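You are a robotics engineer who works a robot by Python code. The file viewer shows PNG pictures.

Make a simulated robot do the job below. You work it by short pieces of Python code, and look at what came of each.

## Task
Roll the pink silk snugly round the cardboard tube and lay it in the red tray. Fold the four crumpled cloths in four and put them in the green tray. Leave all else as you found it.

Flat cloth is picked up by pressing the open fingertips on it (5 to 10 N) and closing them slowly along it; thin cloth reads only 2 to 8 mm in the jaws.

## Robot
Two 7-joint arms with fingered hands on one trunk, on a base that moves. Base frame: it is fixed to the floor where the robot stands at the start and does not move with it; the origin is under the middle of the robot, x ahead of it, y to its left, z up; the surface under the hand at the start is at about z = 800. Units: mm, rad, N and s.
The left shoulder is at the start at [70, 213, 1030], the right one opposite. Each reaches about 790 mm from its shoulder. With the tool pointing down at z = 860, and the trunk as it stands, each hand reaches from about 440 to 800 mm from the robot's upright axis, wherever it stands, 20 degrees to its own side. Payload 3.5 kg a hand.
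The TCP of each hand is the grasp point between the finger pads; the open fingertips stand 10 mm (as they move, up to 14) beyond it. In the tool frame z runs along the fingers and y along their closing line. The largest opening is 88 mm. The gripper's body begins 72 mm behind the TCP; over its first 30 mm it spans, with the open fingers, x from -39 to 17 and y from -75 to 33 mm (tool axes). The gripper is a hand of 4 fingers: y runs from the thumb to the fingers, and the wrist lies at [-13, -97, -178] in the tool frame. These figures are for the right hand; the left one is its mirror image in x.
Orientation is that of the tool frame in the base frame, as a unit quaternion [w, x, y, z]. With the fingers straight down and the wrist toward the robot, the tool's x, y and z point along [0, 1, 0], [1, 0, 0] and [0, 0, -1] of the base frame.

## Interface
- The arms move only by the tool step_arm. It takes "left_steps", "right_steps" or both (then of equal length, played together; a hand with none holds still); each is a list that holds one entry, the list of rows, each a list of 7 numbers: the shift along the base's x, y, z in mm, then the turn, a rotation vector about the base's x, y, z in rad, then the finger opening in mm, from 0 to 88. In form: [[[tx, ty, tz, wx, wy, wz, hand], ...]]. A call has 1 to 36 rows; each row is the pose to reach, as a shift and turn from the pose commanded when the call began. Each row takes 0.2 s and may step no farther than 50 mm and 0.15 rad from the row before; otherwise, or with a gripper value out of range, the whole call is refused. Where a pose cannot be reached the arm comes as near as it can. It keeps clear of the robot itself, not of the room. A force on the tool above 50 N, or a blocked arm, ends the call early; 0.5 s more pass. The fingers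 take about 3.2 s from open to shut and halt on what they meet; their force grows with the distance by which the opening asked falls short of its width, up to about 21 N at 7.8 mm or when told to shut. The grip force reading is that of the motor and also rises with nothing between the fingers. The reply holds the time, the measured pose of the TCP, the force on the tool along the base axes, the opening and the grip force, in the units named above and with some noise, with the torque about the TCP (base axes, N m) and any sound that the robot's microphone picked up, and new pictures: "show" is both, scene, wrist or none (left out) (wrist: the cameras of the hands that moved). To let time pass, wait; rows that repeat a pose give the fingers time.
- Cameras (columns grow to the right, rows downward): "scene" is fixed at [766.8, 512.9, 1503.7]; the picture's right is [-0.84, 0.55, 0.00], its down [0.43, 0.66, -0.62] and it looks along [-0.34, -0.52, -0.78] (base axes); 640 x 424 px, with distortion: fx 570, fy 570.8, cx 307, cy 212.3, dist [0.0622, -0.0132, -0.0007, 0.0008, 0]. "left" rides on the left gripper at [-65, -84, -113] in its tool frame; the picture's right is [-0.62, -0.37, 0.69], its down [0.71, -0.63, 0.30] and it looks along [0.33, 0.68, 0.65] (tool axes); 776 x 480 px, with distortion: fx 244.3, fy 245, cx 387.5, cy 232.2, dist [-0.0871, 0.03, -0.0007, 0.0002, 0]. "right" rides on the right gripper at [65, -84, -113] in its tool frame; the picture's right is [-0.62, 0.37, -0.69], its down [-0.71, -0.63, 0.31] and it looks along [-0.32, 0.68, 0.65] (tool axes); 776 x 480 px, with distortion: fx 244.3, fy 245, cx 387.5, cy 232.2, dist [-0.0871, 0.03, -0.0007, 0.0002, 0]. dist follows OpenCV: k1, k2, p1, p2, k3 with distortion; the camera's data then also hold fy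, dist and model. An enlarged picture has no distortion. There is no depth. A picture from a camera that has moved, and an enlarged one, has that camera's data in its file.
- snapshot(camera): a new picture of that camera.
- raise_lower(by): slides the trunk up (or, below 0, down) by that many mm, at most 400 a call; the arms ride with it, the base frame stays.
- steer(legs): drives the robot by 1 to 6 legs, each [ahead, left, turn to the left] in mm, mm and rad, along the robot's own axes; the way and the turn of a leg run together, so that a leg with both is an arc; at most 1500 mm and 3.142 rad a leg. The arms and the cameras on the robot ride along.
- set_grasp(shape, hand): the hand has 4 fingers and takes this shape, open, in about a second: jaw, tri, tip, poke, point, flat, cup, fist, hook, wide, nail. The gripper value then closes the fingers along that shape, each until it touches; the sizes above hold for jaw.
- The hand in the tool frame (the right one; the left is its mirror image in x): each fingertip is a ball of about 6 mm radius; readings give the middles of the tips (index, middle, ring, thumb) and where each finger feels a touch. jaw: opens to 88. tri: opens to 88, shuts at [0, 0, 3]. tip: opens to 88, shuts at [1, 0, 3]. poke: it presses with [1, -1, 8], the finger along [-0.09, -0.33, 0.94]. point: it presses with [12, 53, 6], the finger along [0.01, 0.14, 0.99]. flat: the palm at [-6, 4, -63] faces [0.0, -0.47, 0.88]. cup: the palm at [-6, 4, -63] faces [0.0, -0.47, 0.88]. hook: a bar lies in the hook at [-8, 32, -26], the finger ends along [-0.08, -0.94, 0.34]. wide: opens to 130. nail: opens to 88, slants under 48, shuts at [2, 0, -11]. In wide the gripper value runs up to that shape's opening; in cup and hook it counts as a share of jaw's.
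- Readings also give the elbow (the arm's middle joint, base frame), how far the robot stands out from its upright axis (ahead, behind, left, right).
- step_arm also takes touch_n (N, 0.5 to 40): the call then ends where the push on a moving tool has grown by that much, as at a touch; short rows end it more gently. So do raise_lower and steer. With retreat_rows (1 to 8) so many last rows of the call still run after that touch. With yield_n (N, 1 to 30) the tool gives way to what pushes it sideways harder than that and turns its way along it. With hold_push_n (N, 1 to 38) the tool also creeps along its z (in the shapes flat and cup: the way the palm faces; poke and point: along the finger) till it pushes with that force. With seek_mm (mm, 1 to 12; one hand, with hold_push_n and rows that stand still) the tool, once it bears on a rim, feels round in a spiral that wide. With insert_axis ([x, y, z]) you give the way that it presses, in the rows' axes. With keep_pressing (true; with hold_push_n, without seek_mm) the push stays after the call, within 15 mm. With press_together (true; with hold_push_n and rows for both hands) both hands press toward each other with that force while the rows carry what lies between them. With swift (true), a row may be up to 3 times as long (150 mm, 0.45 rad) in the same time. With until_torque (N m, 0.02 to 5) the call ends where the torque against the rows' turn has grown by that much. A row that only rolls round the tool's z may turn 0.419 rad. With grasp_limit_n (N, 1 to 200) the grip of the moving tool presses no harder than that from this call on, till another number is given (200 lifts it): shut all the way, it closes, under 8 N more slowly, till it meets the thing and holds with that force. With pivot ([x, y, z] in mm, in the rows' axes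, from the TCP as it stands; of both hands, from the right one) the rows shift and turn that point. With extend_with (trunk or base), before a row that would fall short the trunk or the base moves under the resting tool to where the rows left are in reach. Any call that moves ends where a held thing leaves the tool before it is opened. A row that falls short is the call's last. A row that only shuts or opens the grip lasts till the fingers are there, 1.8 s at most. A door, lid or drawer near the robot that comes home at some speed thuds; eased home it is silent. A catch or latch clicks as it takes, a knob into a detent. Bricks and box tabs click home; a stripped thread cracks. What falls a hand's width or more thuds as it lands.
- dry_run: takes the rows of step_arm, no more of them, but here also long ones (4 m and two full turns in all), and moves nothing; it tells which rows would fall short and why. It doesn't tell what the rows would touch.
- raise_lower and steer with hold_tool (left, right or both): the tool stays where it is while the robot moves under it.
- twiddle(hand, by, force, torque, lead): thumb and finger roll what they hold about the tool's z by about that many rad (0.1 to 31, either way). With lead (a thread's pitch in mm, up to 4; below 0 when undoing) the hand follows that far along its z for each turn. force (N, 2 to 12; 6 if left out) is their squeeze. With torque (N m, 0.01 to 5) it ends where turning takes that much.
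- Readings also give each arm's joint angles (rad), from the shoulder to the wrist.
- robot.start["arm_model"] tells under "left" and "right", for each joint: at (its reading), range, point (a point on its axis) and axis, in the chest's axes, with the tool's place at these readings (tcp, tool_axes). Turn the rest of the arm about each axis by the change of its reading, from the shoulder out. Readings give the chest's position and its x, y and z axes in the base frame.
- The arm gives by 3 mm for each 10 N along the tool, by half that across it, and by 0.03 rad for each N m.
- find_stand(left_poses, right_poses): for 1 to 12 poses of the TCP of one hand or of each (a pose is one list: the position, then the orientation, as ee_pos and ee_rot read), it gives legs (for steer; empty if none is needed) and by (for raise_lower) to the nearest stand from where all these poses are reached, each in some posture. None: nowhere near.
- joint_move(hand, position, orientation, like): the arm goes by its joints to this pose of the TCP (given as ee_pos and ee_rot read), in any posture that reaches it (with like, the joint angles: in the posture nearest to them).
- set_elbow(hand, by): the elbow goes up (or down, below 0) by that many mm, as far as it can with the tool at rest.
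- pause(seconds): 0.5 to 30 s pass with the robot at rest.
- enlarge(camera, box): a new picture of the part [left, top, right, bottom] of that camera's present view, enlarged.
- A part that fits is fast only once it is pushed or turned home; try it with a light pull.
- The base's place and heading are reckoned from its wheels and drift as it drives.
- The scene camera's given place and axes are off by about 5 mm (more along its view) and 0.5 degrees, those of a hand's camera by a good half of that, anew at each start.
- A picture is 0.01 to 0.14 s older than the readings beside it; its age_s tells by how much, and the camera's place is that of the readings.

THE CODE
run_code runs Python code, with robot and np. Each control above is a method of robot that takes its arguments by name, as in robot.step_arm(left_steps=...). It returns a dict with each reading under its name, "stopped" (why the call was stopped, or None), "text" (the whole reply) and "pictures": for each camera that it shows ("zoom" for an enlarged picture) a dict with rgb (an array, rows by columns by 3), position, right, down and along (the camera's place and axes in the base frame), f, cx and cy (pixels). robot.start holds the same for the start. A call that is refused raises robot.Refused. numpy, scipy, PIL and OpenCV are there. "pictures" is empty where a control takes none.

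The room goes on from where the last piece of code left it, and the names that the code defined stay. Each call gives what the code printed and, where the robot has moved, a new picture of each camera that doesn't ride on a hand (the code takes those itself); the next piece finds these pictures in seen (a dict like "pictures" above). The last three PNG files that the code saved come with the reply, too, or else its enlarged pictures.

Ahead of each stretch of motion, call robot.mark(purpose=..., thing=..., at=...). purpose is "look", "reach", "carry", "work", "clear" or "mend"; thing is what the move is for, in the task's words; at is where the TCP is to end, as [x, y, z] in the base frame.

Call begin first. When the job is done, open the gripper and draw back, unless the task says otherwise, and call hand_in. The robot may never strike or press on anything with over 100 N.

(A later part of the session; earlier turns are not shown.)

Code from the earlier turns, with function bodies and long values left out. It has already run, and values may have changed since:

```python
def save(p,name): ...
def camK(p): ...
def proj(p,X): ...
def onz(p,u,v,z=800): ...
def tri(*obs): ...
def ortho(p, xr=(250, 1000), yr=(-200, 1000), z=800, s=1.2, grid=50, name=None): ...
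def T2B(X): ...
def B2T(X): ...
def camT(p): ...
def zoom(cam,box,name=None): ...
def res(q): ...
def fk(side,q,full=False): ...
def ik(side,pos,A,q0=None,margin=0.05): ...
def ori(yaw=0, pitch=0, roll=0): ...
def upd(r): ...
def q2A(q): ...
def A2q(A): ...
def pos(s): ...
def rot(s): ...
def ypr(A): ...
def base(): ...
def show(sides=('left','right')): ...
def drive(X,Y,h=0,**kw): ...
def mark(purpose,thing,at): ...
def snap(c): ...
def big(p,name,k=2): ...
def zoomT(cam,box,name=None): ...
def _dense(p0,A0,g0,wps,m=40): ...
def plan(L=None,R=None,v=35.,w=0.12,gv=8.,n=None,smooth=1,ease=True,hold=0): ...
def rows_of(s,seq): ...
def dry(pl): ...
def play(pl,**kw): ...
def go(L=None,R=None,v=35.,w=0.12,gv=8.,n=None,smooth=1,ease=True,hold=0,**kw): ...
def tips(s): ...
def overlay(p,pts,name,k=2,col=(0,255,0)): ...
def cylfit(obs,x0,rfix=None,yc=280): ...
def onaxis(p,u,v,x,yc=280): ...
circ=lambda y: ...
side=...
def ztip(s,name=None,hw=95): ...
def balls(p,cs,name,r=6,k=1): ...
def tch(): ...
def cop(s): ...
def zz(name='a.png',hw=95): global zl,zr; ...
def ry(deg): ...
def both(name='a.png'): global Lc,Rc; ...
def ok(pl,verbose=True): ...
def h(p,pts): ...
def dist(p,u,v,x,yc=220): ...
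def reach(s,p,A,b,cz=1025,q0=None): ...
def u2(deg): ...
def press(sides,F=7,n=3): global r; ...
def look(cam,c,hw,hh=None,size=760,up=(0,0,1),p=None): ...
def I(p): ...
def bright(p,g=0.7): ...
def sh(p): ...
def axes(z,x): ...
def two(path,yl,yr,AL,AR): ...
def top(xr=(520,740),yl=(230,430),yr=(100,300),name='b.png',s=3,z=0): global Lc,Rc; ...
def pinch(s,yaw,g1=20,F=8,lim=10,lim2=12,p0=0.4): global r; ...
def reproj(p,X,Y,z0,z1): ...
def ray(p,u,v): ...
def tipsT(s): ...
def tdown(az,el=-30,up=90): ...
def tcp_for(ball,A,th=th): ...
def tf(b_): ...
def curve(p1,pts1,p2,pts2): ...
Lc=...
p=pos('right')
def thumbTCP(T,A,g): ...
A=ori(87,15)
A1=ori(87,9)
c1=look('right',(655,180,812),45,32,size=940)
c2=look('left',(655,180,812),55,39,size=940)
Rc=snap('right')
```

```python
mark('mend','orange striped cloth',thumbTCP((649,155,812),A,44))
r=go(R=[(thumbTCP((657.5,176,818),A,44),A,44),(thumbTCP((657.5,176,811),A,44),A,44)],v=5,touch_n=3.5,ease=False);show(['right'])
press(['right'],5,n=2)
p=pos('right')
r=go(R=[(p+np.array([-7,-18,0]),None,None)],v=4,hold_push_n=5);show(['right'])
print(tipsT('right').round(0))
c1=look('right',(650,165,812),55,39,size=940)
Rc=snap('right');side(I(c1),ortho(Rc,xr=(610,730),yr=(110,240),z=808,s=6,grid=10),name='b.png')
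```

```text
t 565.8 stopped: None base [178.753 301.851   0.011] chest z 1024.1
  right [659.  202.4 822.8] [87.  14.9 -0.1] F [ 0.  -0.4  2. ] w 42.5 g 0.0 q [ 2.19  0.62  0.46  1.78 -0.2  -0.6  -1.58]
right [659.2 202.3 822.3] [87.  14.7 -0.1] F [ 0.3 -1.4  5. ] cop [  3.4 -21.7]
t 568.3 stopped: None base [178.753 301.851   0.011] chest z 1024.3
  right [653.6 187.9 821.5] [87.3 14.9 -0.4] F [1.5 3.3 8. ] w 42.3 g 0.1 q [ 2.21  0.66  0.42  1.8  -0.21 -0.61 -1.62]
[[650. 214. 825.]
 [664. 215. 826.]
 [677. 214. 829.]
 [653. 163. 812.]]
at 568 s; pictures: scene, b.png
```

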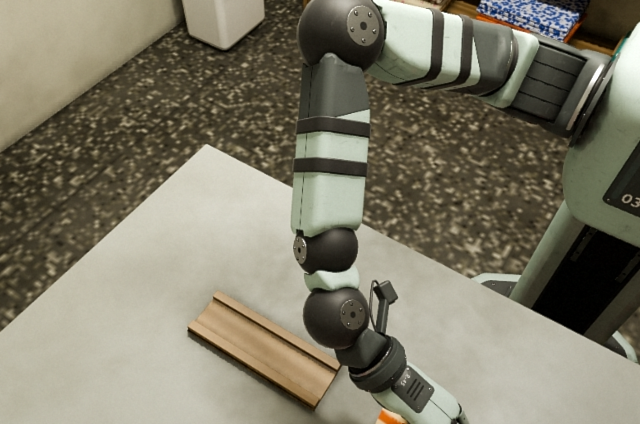

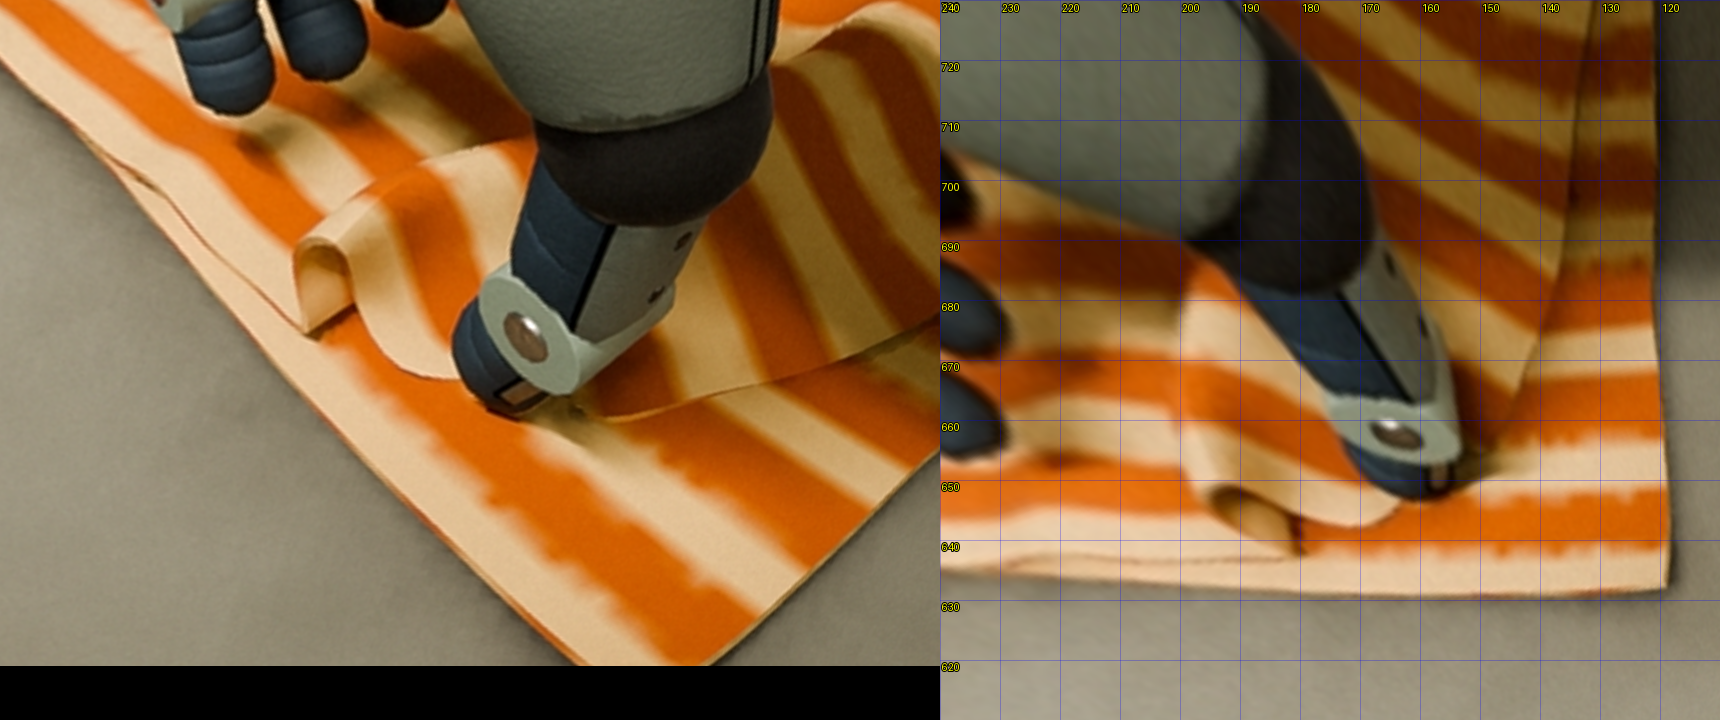

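```python
mark('reach','orange striped cloth, middle of the strip',(712,272,850))
pr=pos('right');pl_=pos('left')
pl=plan(L=[(pl_+[0,0,14],None,32),(pl_+[8,-6,36],ori(-76,0.5),38),((712,275,858),ori(-88,0.5),48)],
        R=[(pr+[0,-2,16],None,None),(pr+[-4,-30,50],ori(85,13),None),((635,50,925),ori(78,10),None)],v=28)
print(ok(pl));r=play(pl);show(['left','right'])
both('a.png')
side(ortho(Lc,xr=(600,830),yr=(100,450),z=804,s=2.7,grid=20),ortho(Rc,xr=(600,830),yr=(100,450),z=807,s=2.7,grid=20),name='b.png')
```

```text
True
t 570.9 stopped: None base [178.753 301.851   0.011] chest z 1024.1
  left [711.4 275.4 855.7] [-87.8   0.3  -0.3] F [ 0.3  0.6 -0.3] w 48.2 g 0.0 q [ 2.07  0.2   0.86  1.38  0.25 -0.69 -1.45]
  right [634.5  47.  920.5] [77.7 10.1  0.4] F [ 0.4 -0.2 -0.1] w 44.3 g 0.1 q [ 2.76  0.85  0.09  1.82 -0.01 -0.91 -1.61]
at 571 s; pictures: scene, a.png, b.png
```

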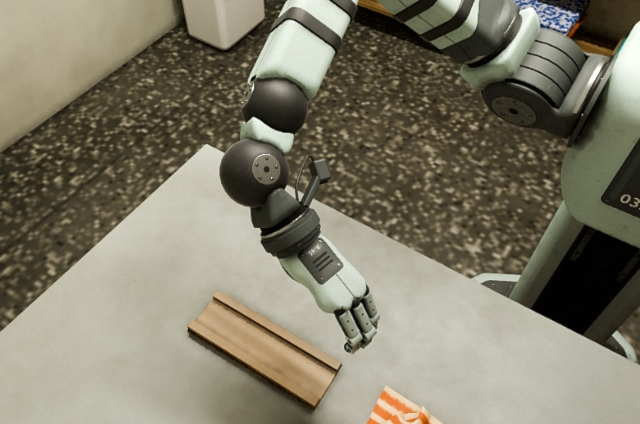

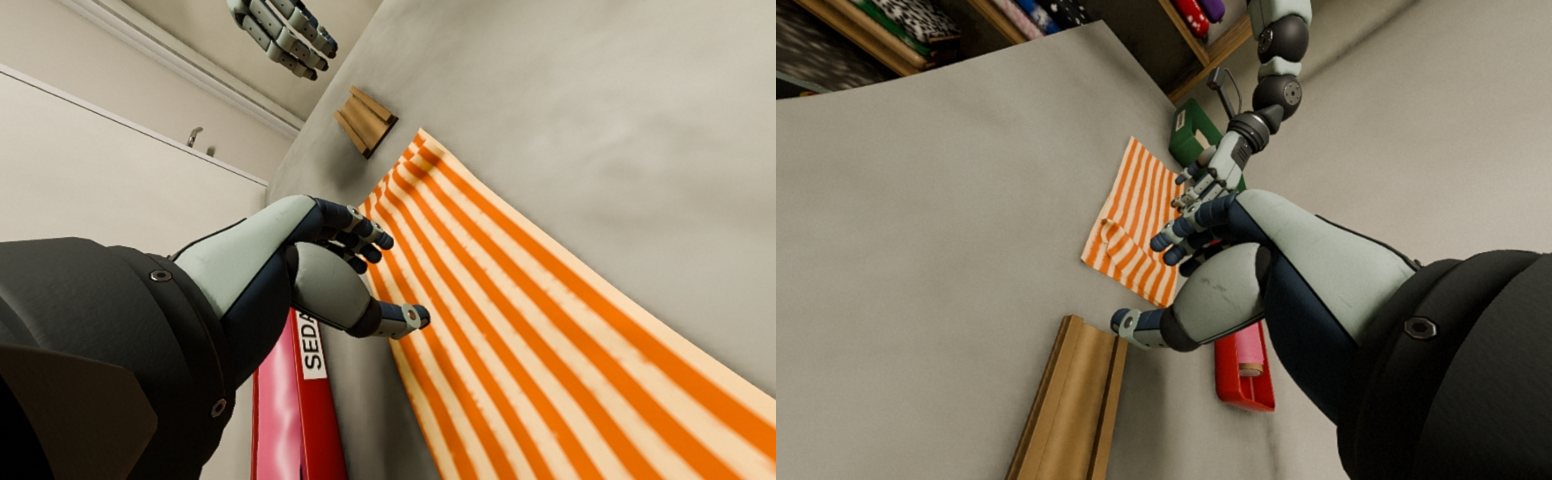

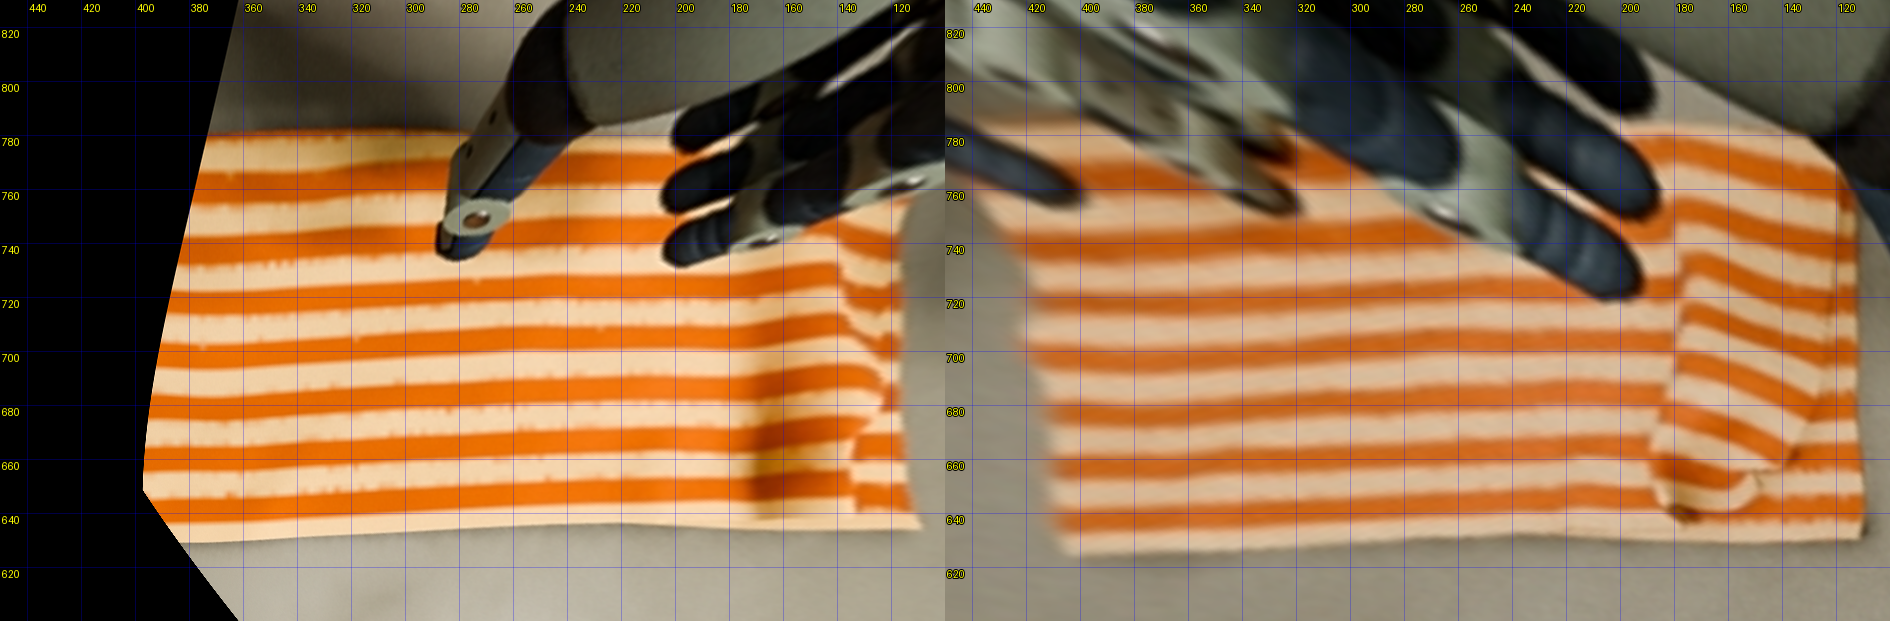

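```python
c1=look('right',(660,160,812),70,50,size=940);c2=look('scene',(660,150,812),70,50,size=940)
side(I(c1),I(c2),name='c.png')
c3=look('right',(690,400,807),110,70,size=940)
side(I(c3),ortho(c3,xr=(600,810),yr=(330,470),z=807,s=3,grid=20),ortho(c1,xr=(600,810),yr=(90,230),z=807,s=3,grid=20),name='b.png')
```

```text
at 571 s; pictures: c.png, b.png
```

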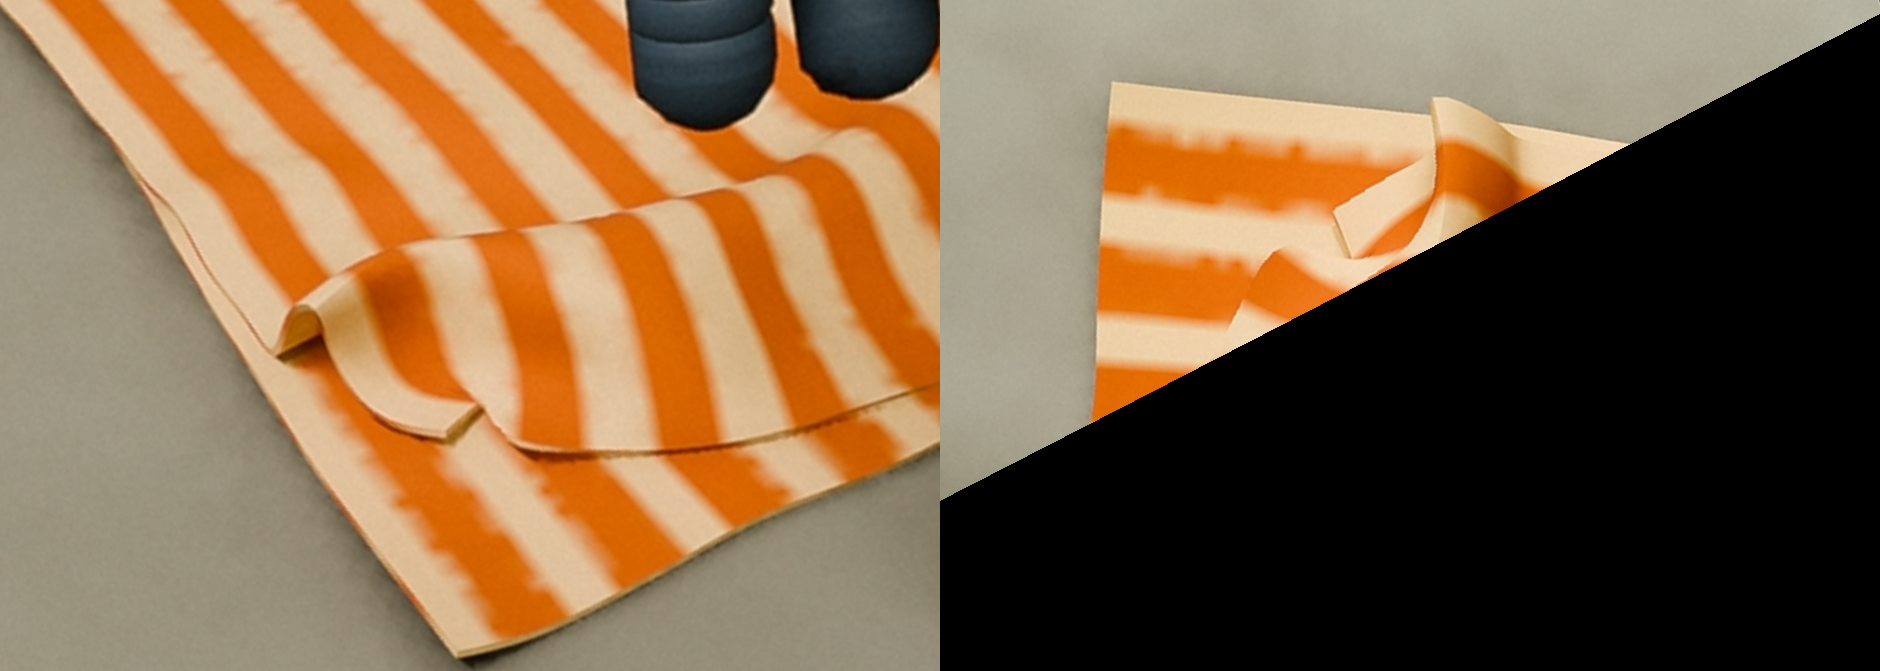

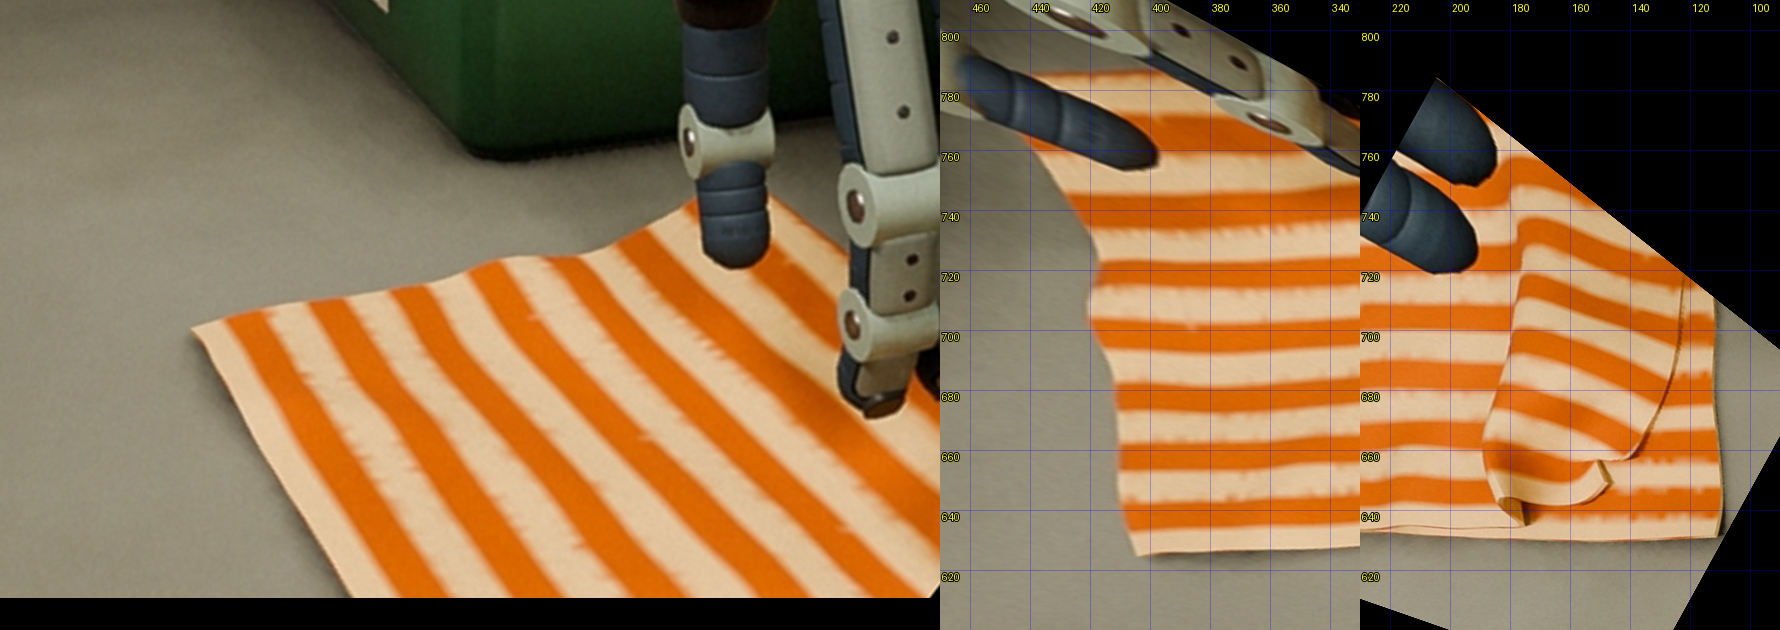

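```python
mark('reach','orange striped cloth, middle of the strip',(707,258,811))
r=go(L=[((707.5,259,832),ori(-88.5,0.5),48),((707,258,820),ori(-88.5,0.5),48)],v=14)
r=go(L=[((707,258,808),None,None)],v=4,touch_n=3,ease=False);show(['left'])
press(['left'],8)
c1=look('right',(705,260,812),70,50,size=940);c2=look('left',(705,260,812),70,50,size=940)
side(I(c1),I(c2),name='c.png')
```

```text
STOPPED: stopped in row 3 (left hand): the force on the tool changed by as much as was asked; the commanded pose now lies on the row's line, as far along as the tool got
t 573.6 stopped: stopped in row 3 (left hand): the force on the tool changed by as much as was asked; the commanded pose now lies on the row's line, as far along as the tool got base [178.753 301.851   0.011] chest z 1024.0
  left [707.5 257.9 811.6] [-88.9   0.3   0.2] F [0.2 0.7 0.1] w 47.3 g 0.1 q [ 1.99  0.15  0.83  1.37  0.21 -0.61 -1.47]
left [707.1 257.6 811. ] [-88.9   0.3   0.5] F [0.  0.5 8.4] cop [ -2.7 -11. ]
at 574 s; pictures: scene, c.png
```

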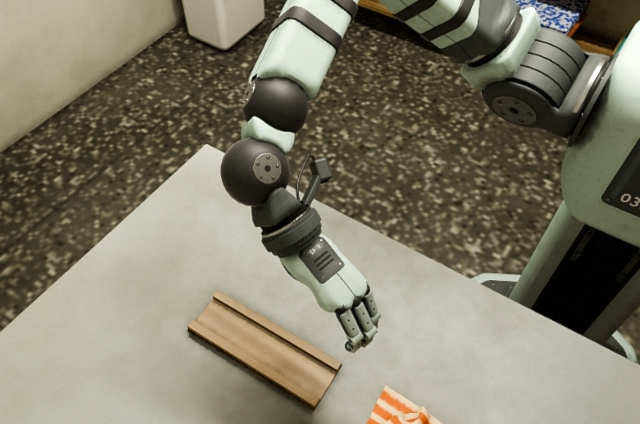

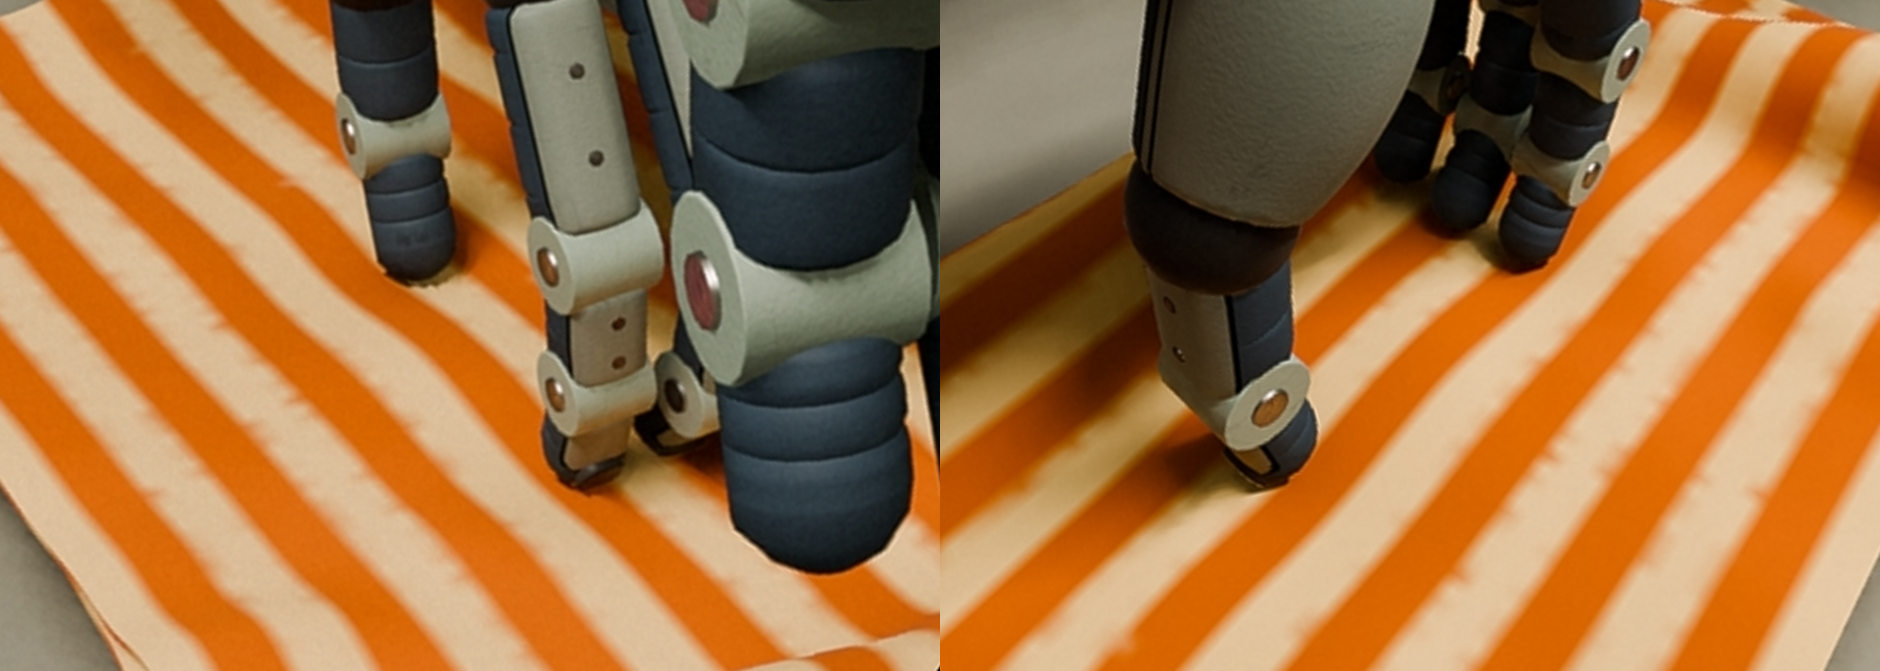

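```python
mark('work','orange striped cloth, second fold',(707,258,811))
pinch('left',-88.9,p0=0.5+0.022*(-11))
c1=look('right',(705,260,812),150,100,size=940);c2=look('left',(705,260,812),80,55,size=940)
side(I(c1),I(c2),name='c.png')
both('a.png')
side(ortho(Lc,xr=(600,830),yr=(100,450),z=804,s=2.7,grid=20),ortho(Rc,xr=(600,830),yr=(100,450),z=807,s=2.7,grid=20),name='b.png')
```

```text
t 578.2 stopped: None base [178.753 301.851   0.011] chest z 1024.1
  left [706.5 257.5 810. ] [-88.8   2.2  -0.1] F [0.1 0.4 5.1] w 7.4 g 12.0 q [ 1.97  0.17  0.84  1.38  0.18 -0.6  -1.48]
[[-5.1, 7.5, 2.4], [10.1, 10.0, 3.0], [24.0, 5.6, 1.0], [-1.2, -4.4, 0.2]]
at 578 s; pictures: scene, c.png, a.png, b.png
```

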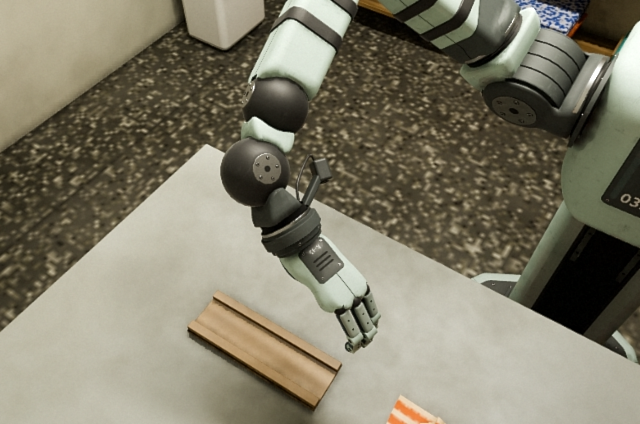

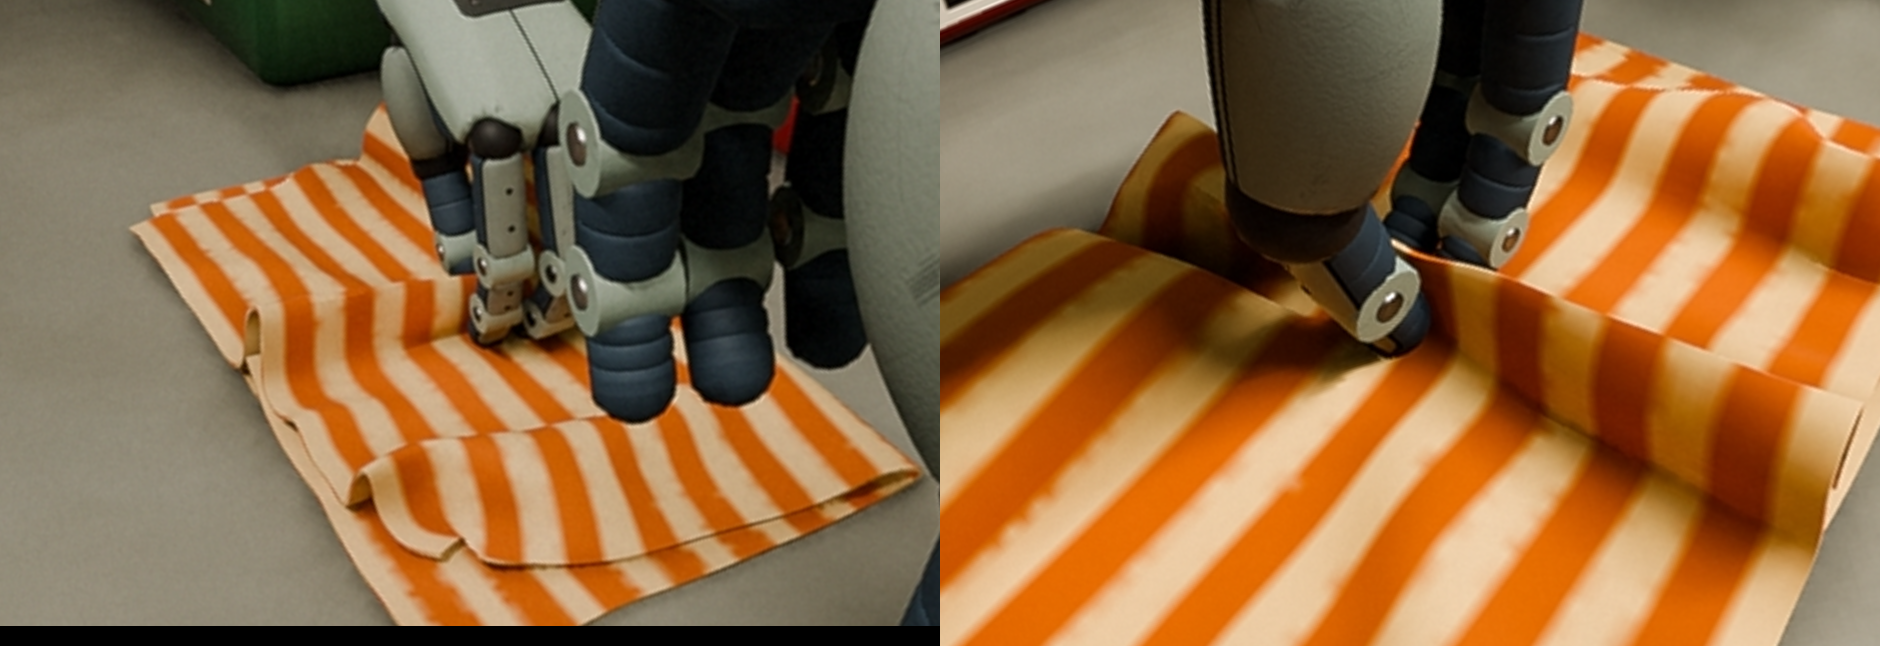

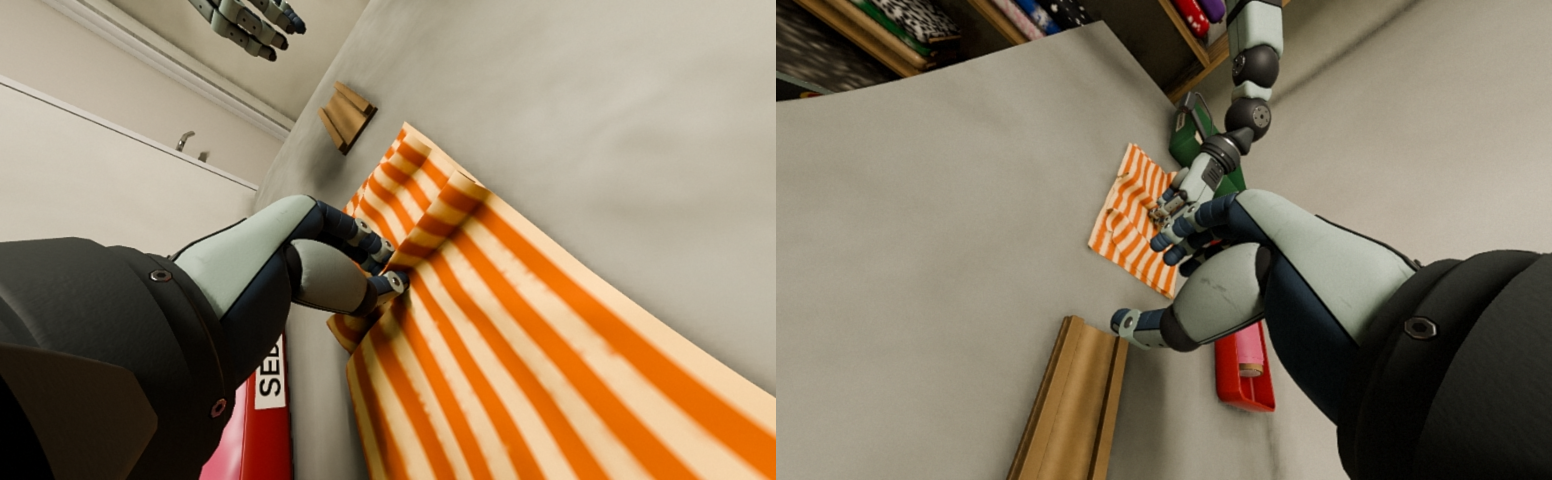

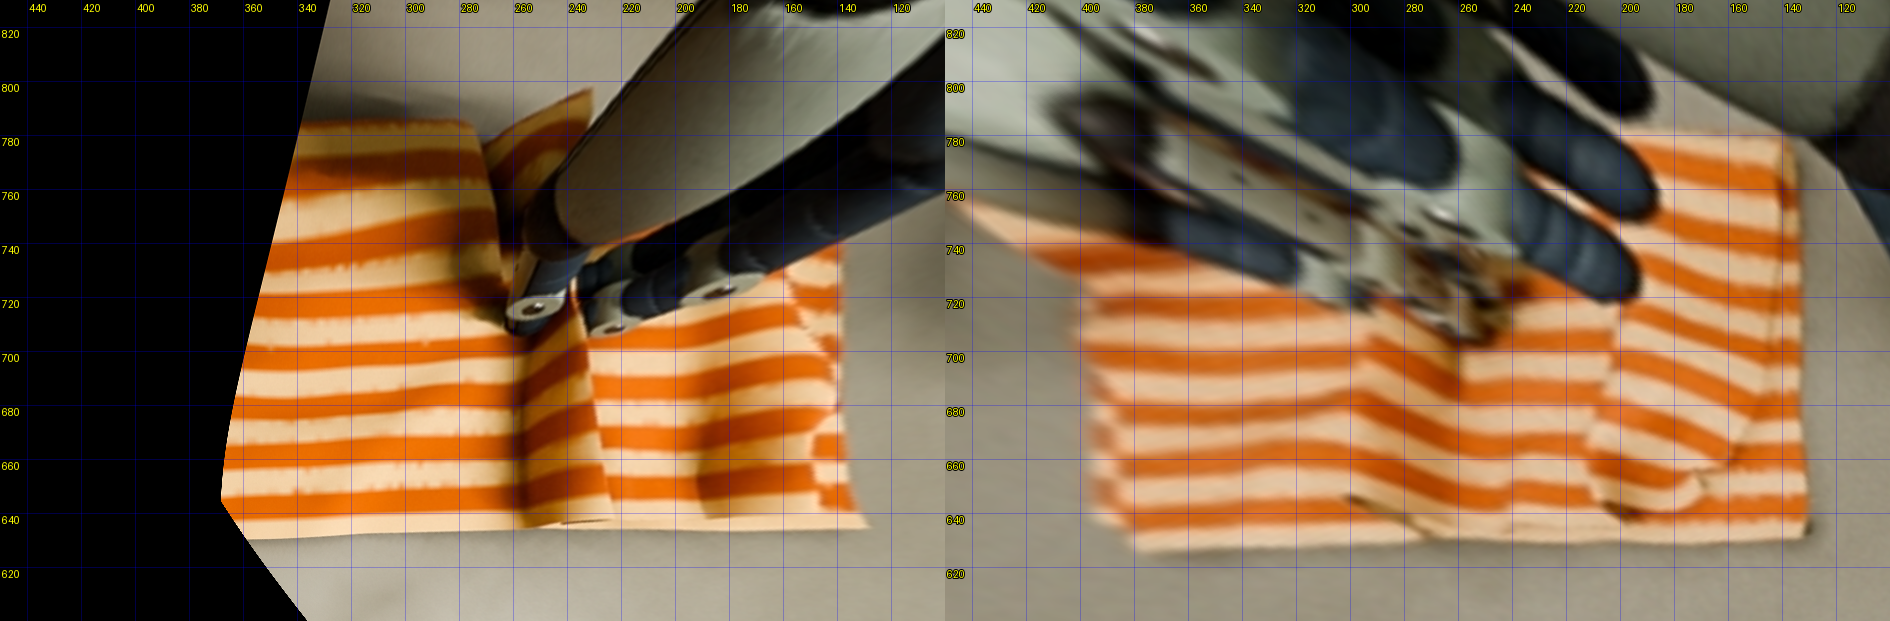

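```python
mark('work','orange striped cloth, second fold',(707,259,880))
r=go(L=[((706.5,258,830),ori(-88.8,1.5),0),((706.5,259,880),ori(-88.8,1),0)],v=9);show(['left'])
c1=look('right',(705,260,835),150,100,size=940);c2=look('left',(690,260,850),90,62,size=940)
side(I(c1),I(c2),name='c.png')
```

```text
t 580.7 stopped: None base [178.753 301.851   0.011] chest z 1024.0
  left [707.  259.4 876.9] [-88.7   0.9   0.2] F [ 0.2  0.3 -0.2] w 7.7 g 11.5 q [ 2.12  0.18  0.86  1.38  0.22 -0.71 -1.4 ]
at 581 s; pictures: scene, c.png
```

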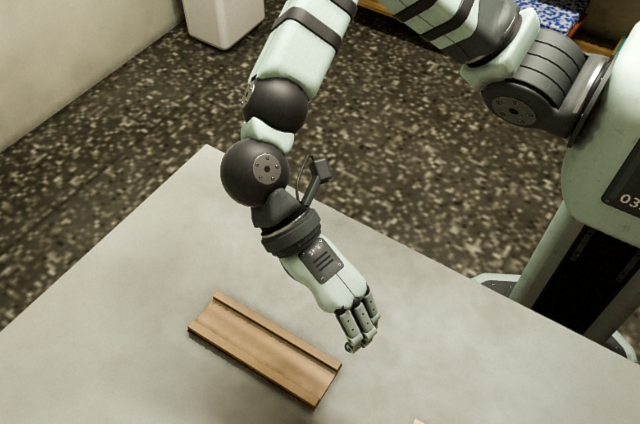

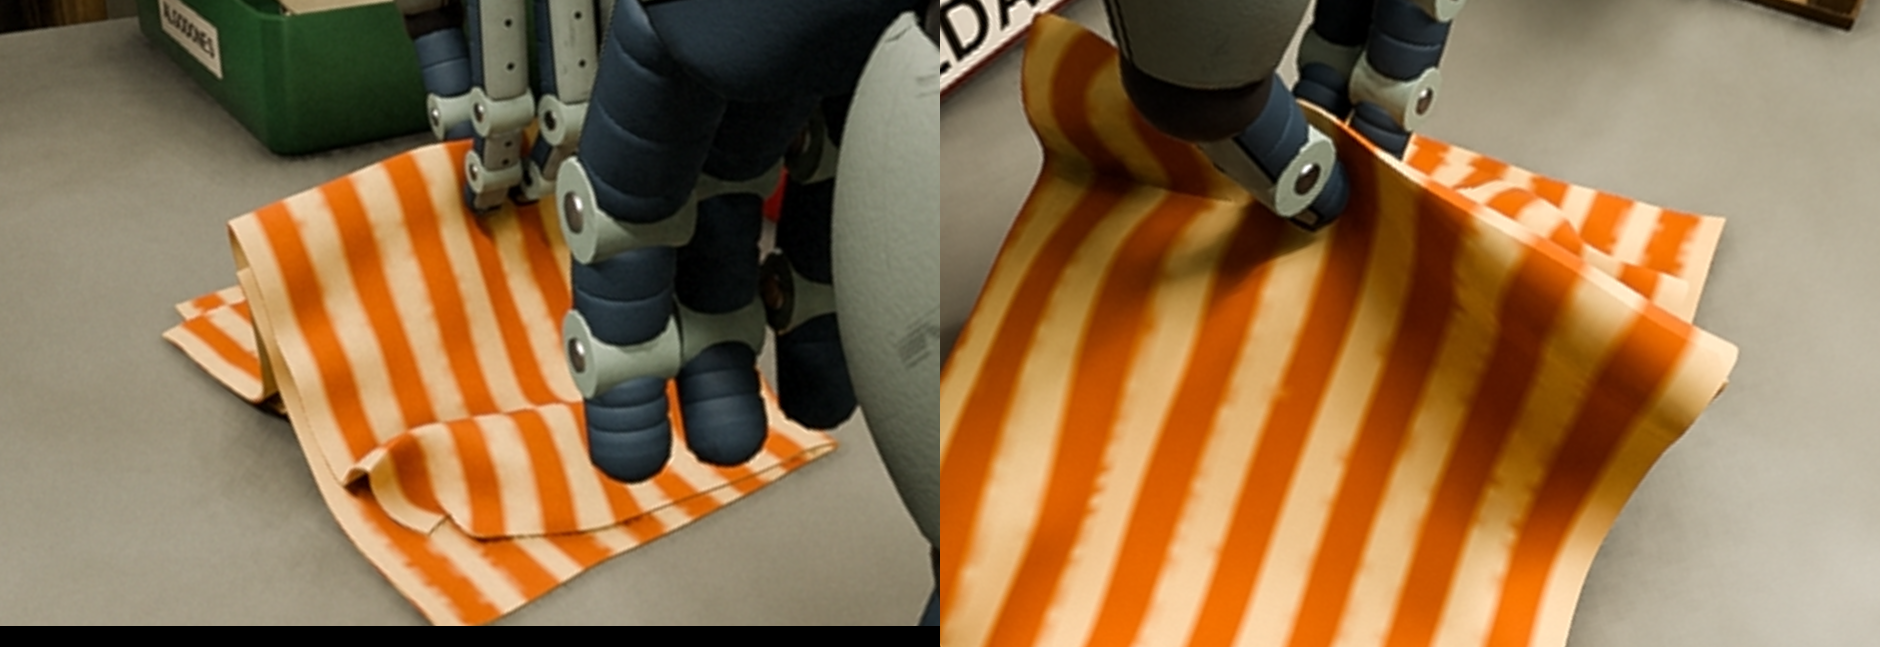

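```python
mark('work','orange striped cloth, second fold',(706,266,985))
r=go(L=[((706.5,260,930),ori(-88.5,1),0),((706,266,985),ori(-85,1),0)],v=14);show(['left'])
both('a.png')
c1=look('right',(705,266,895),130,110,size=900);c2=look('left',(700,266,905),120,100,size=900)
side(I(c1),I(c2),name='c.png')
```

```text
t 583.0 stopped: None base [178.753 301.851   0.011] chest z 1024.0
  left [705.9 266.4 985. ] [-85.1   0.9  -0.3] F [ 0.1  0.4 -0.3] w 7.7 g 12.6 q [ 2.3   0.19  0.91  1.31  0.28 -0.89 -1.27]
at 586 s; pictures: scene, a.png, c.png
```

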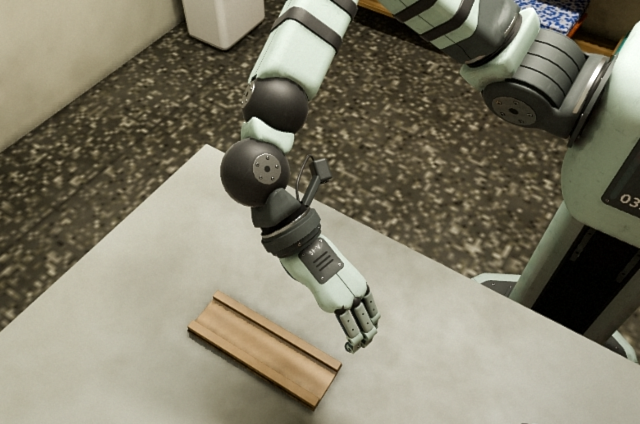

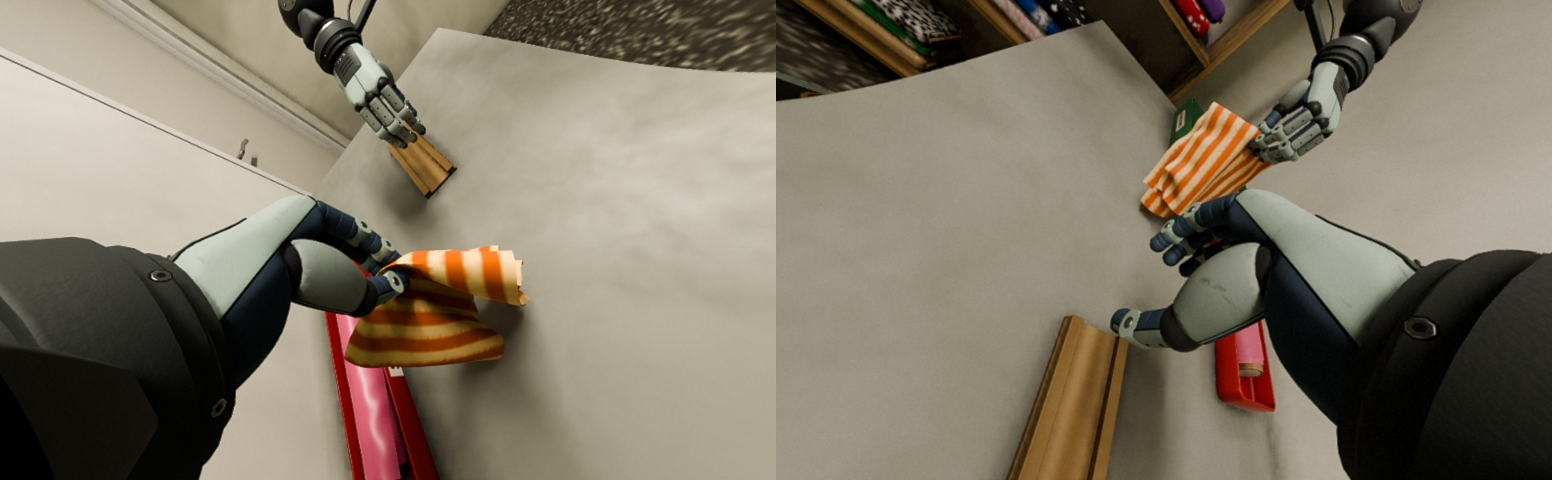

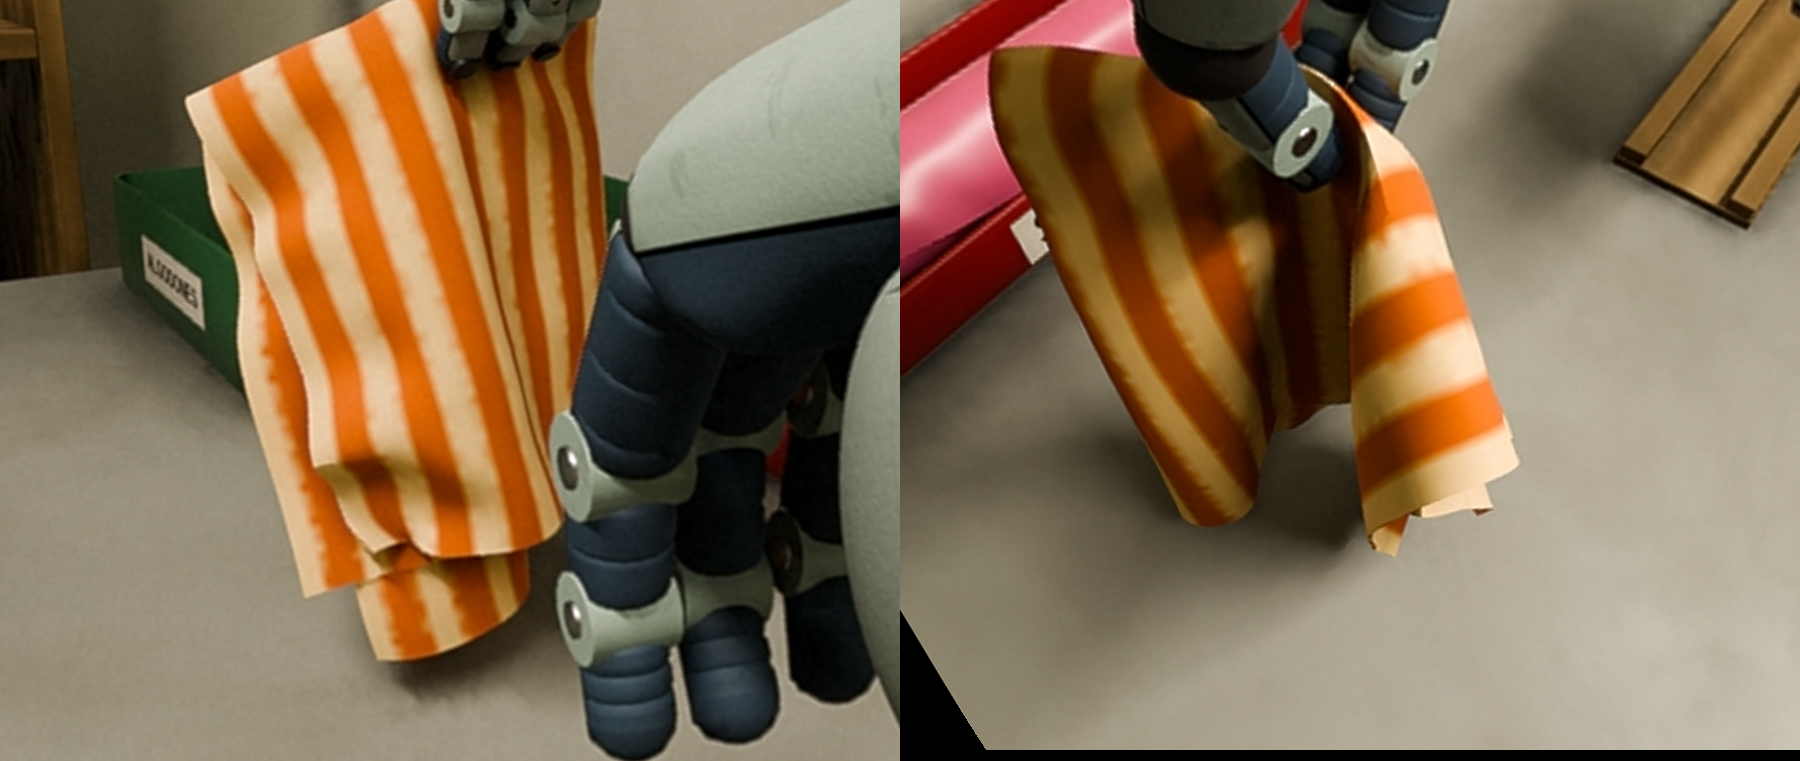

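```python
mark('carry','orange striped cloth to the green tray',(901,609,860))
pl=plan(L=[((703,340,1020),ori(-55,5),0),((688,470,1042),ori(-15,10),0),((675,570,1030),ori(-3,10),0),((678,606,1005),ori(0,10),0)],v=26,w=0.09)
print(ok(pl),len(pl['left']));r=play(pl);show(['left'])
both('a.png')
side(ortho(Lc,xr=(620,1000),yr=(440,780),z=872,s=2.4,grid=20),I(look('right',(720,606,915),170,130,size=900)),name='b.png')
```

```text
True 21
t 590.7 stopped: None base [178.753 301.851   0.011] chest z 1023.3
  left [ 678.2  606.1 1004.7] [ 0.2 10.3  0.4] F [ 0.3  0.6 -0.6] w 7.7 g 12.0 q [ 2.74  1.05  0.88  2.03  1.15  0.02 -0.66]
at 591 s; pictures: scene, a.png, b.png
```

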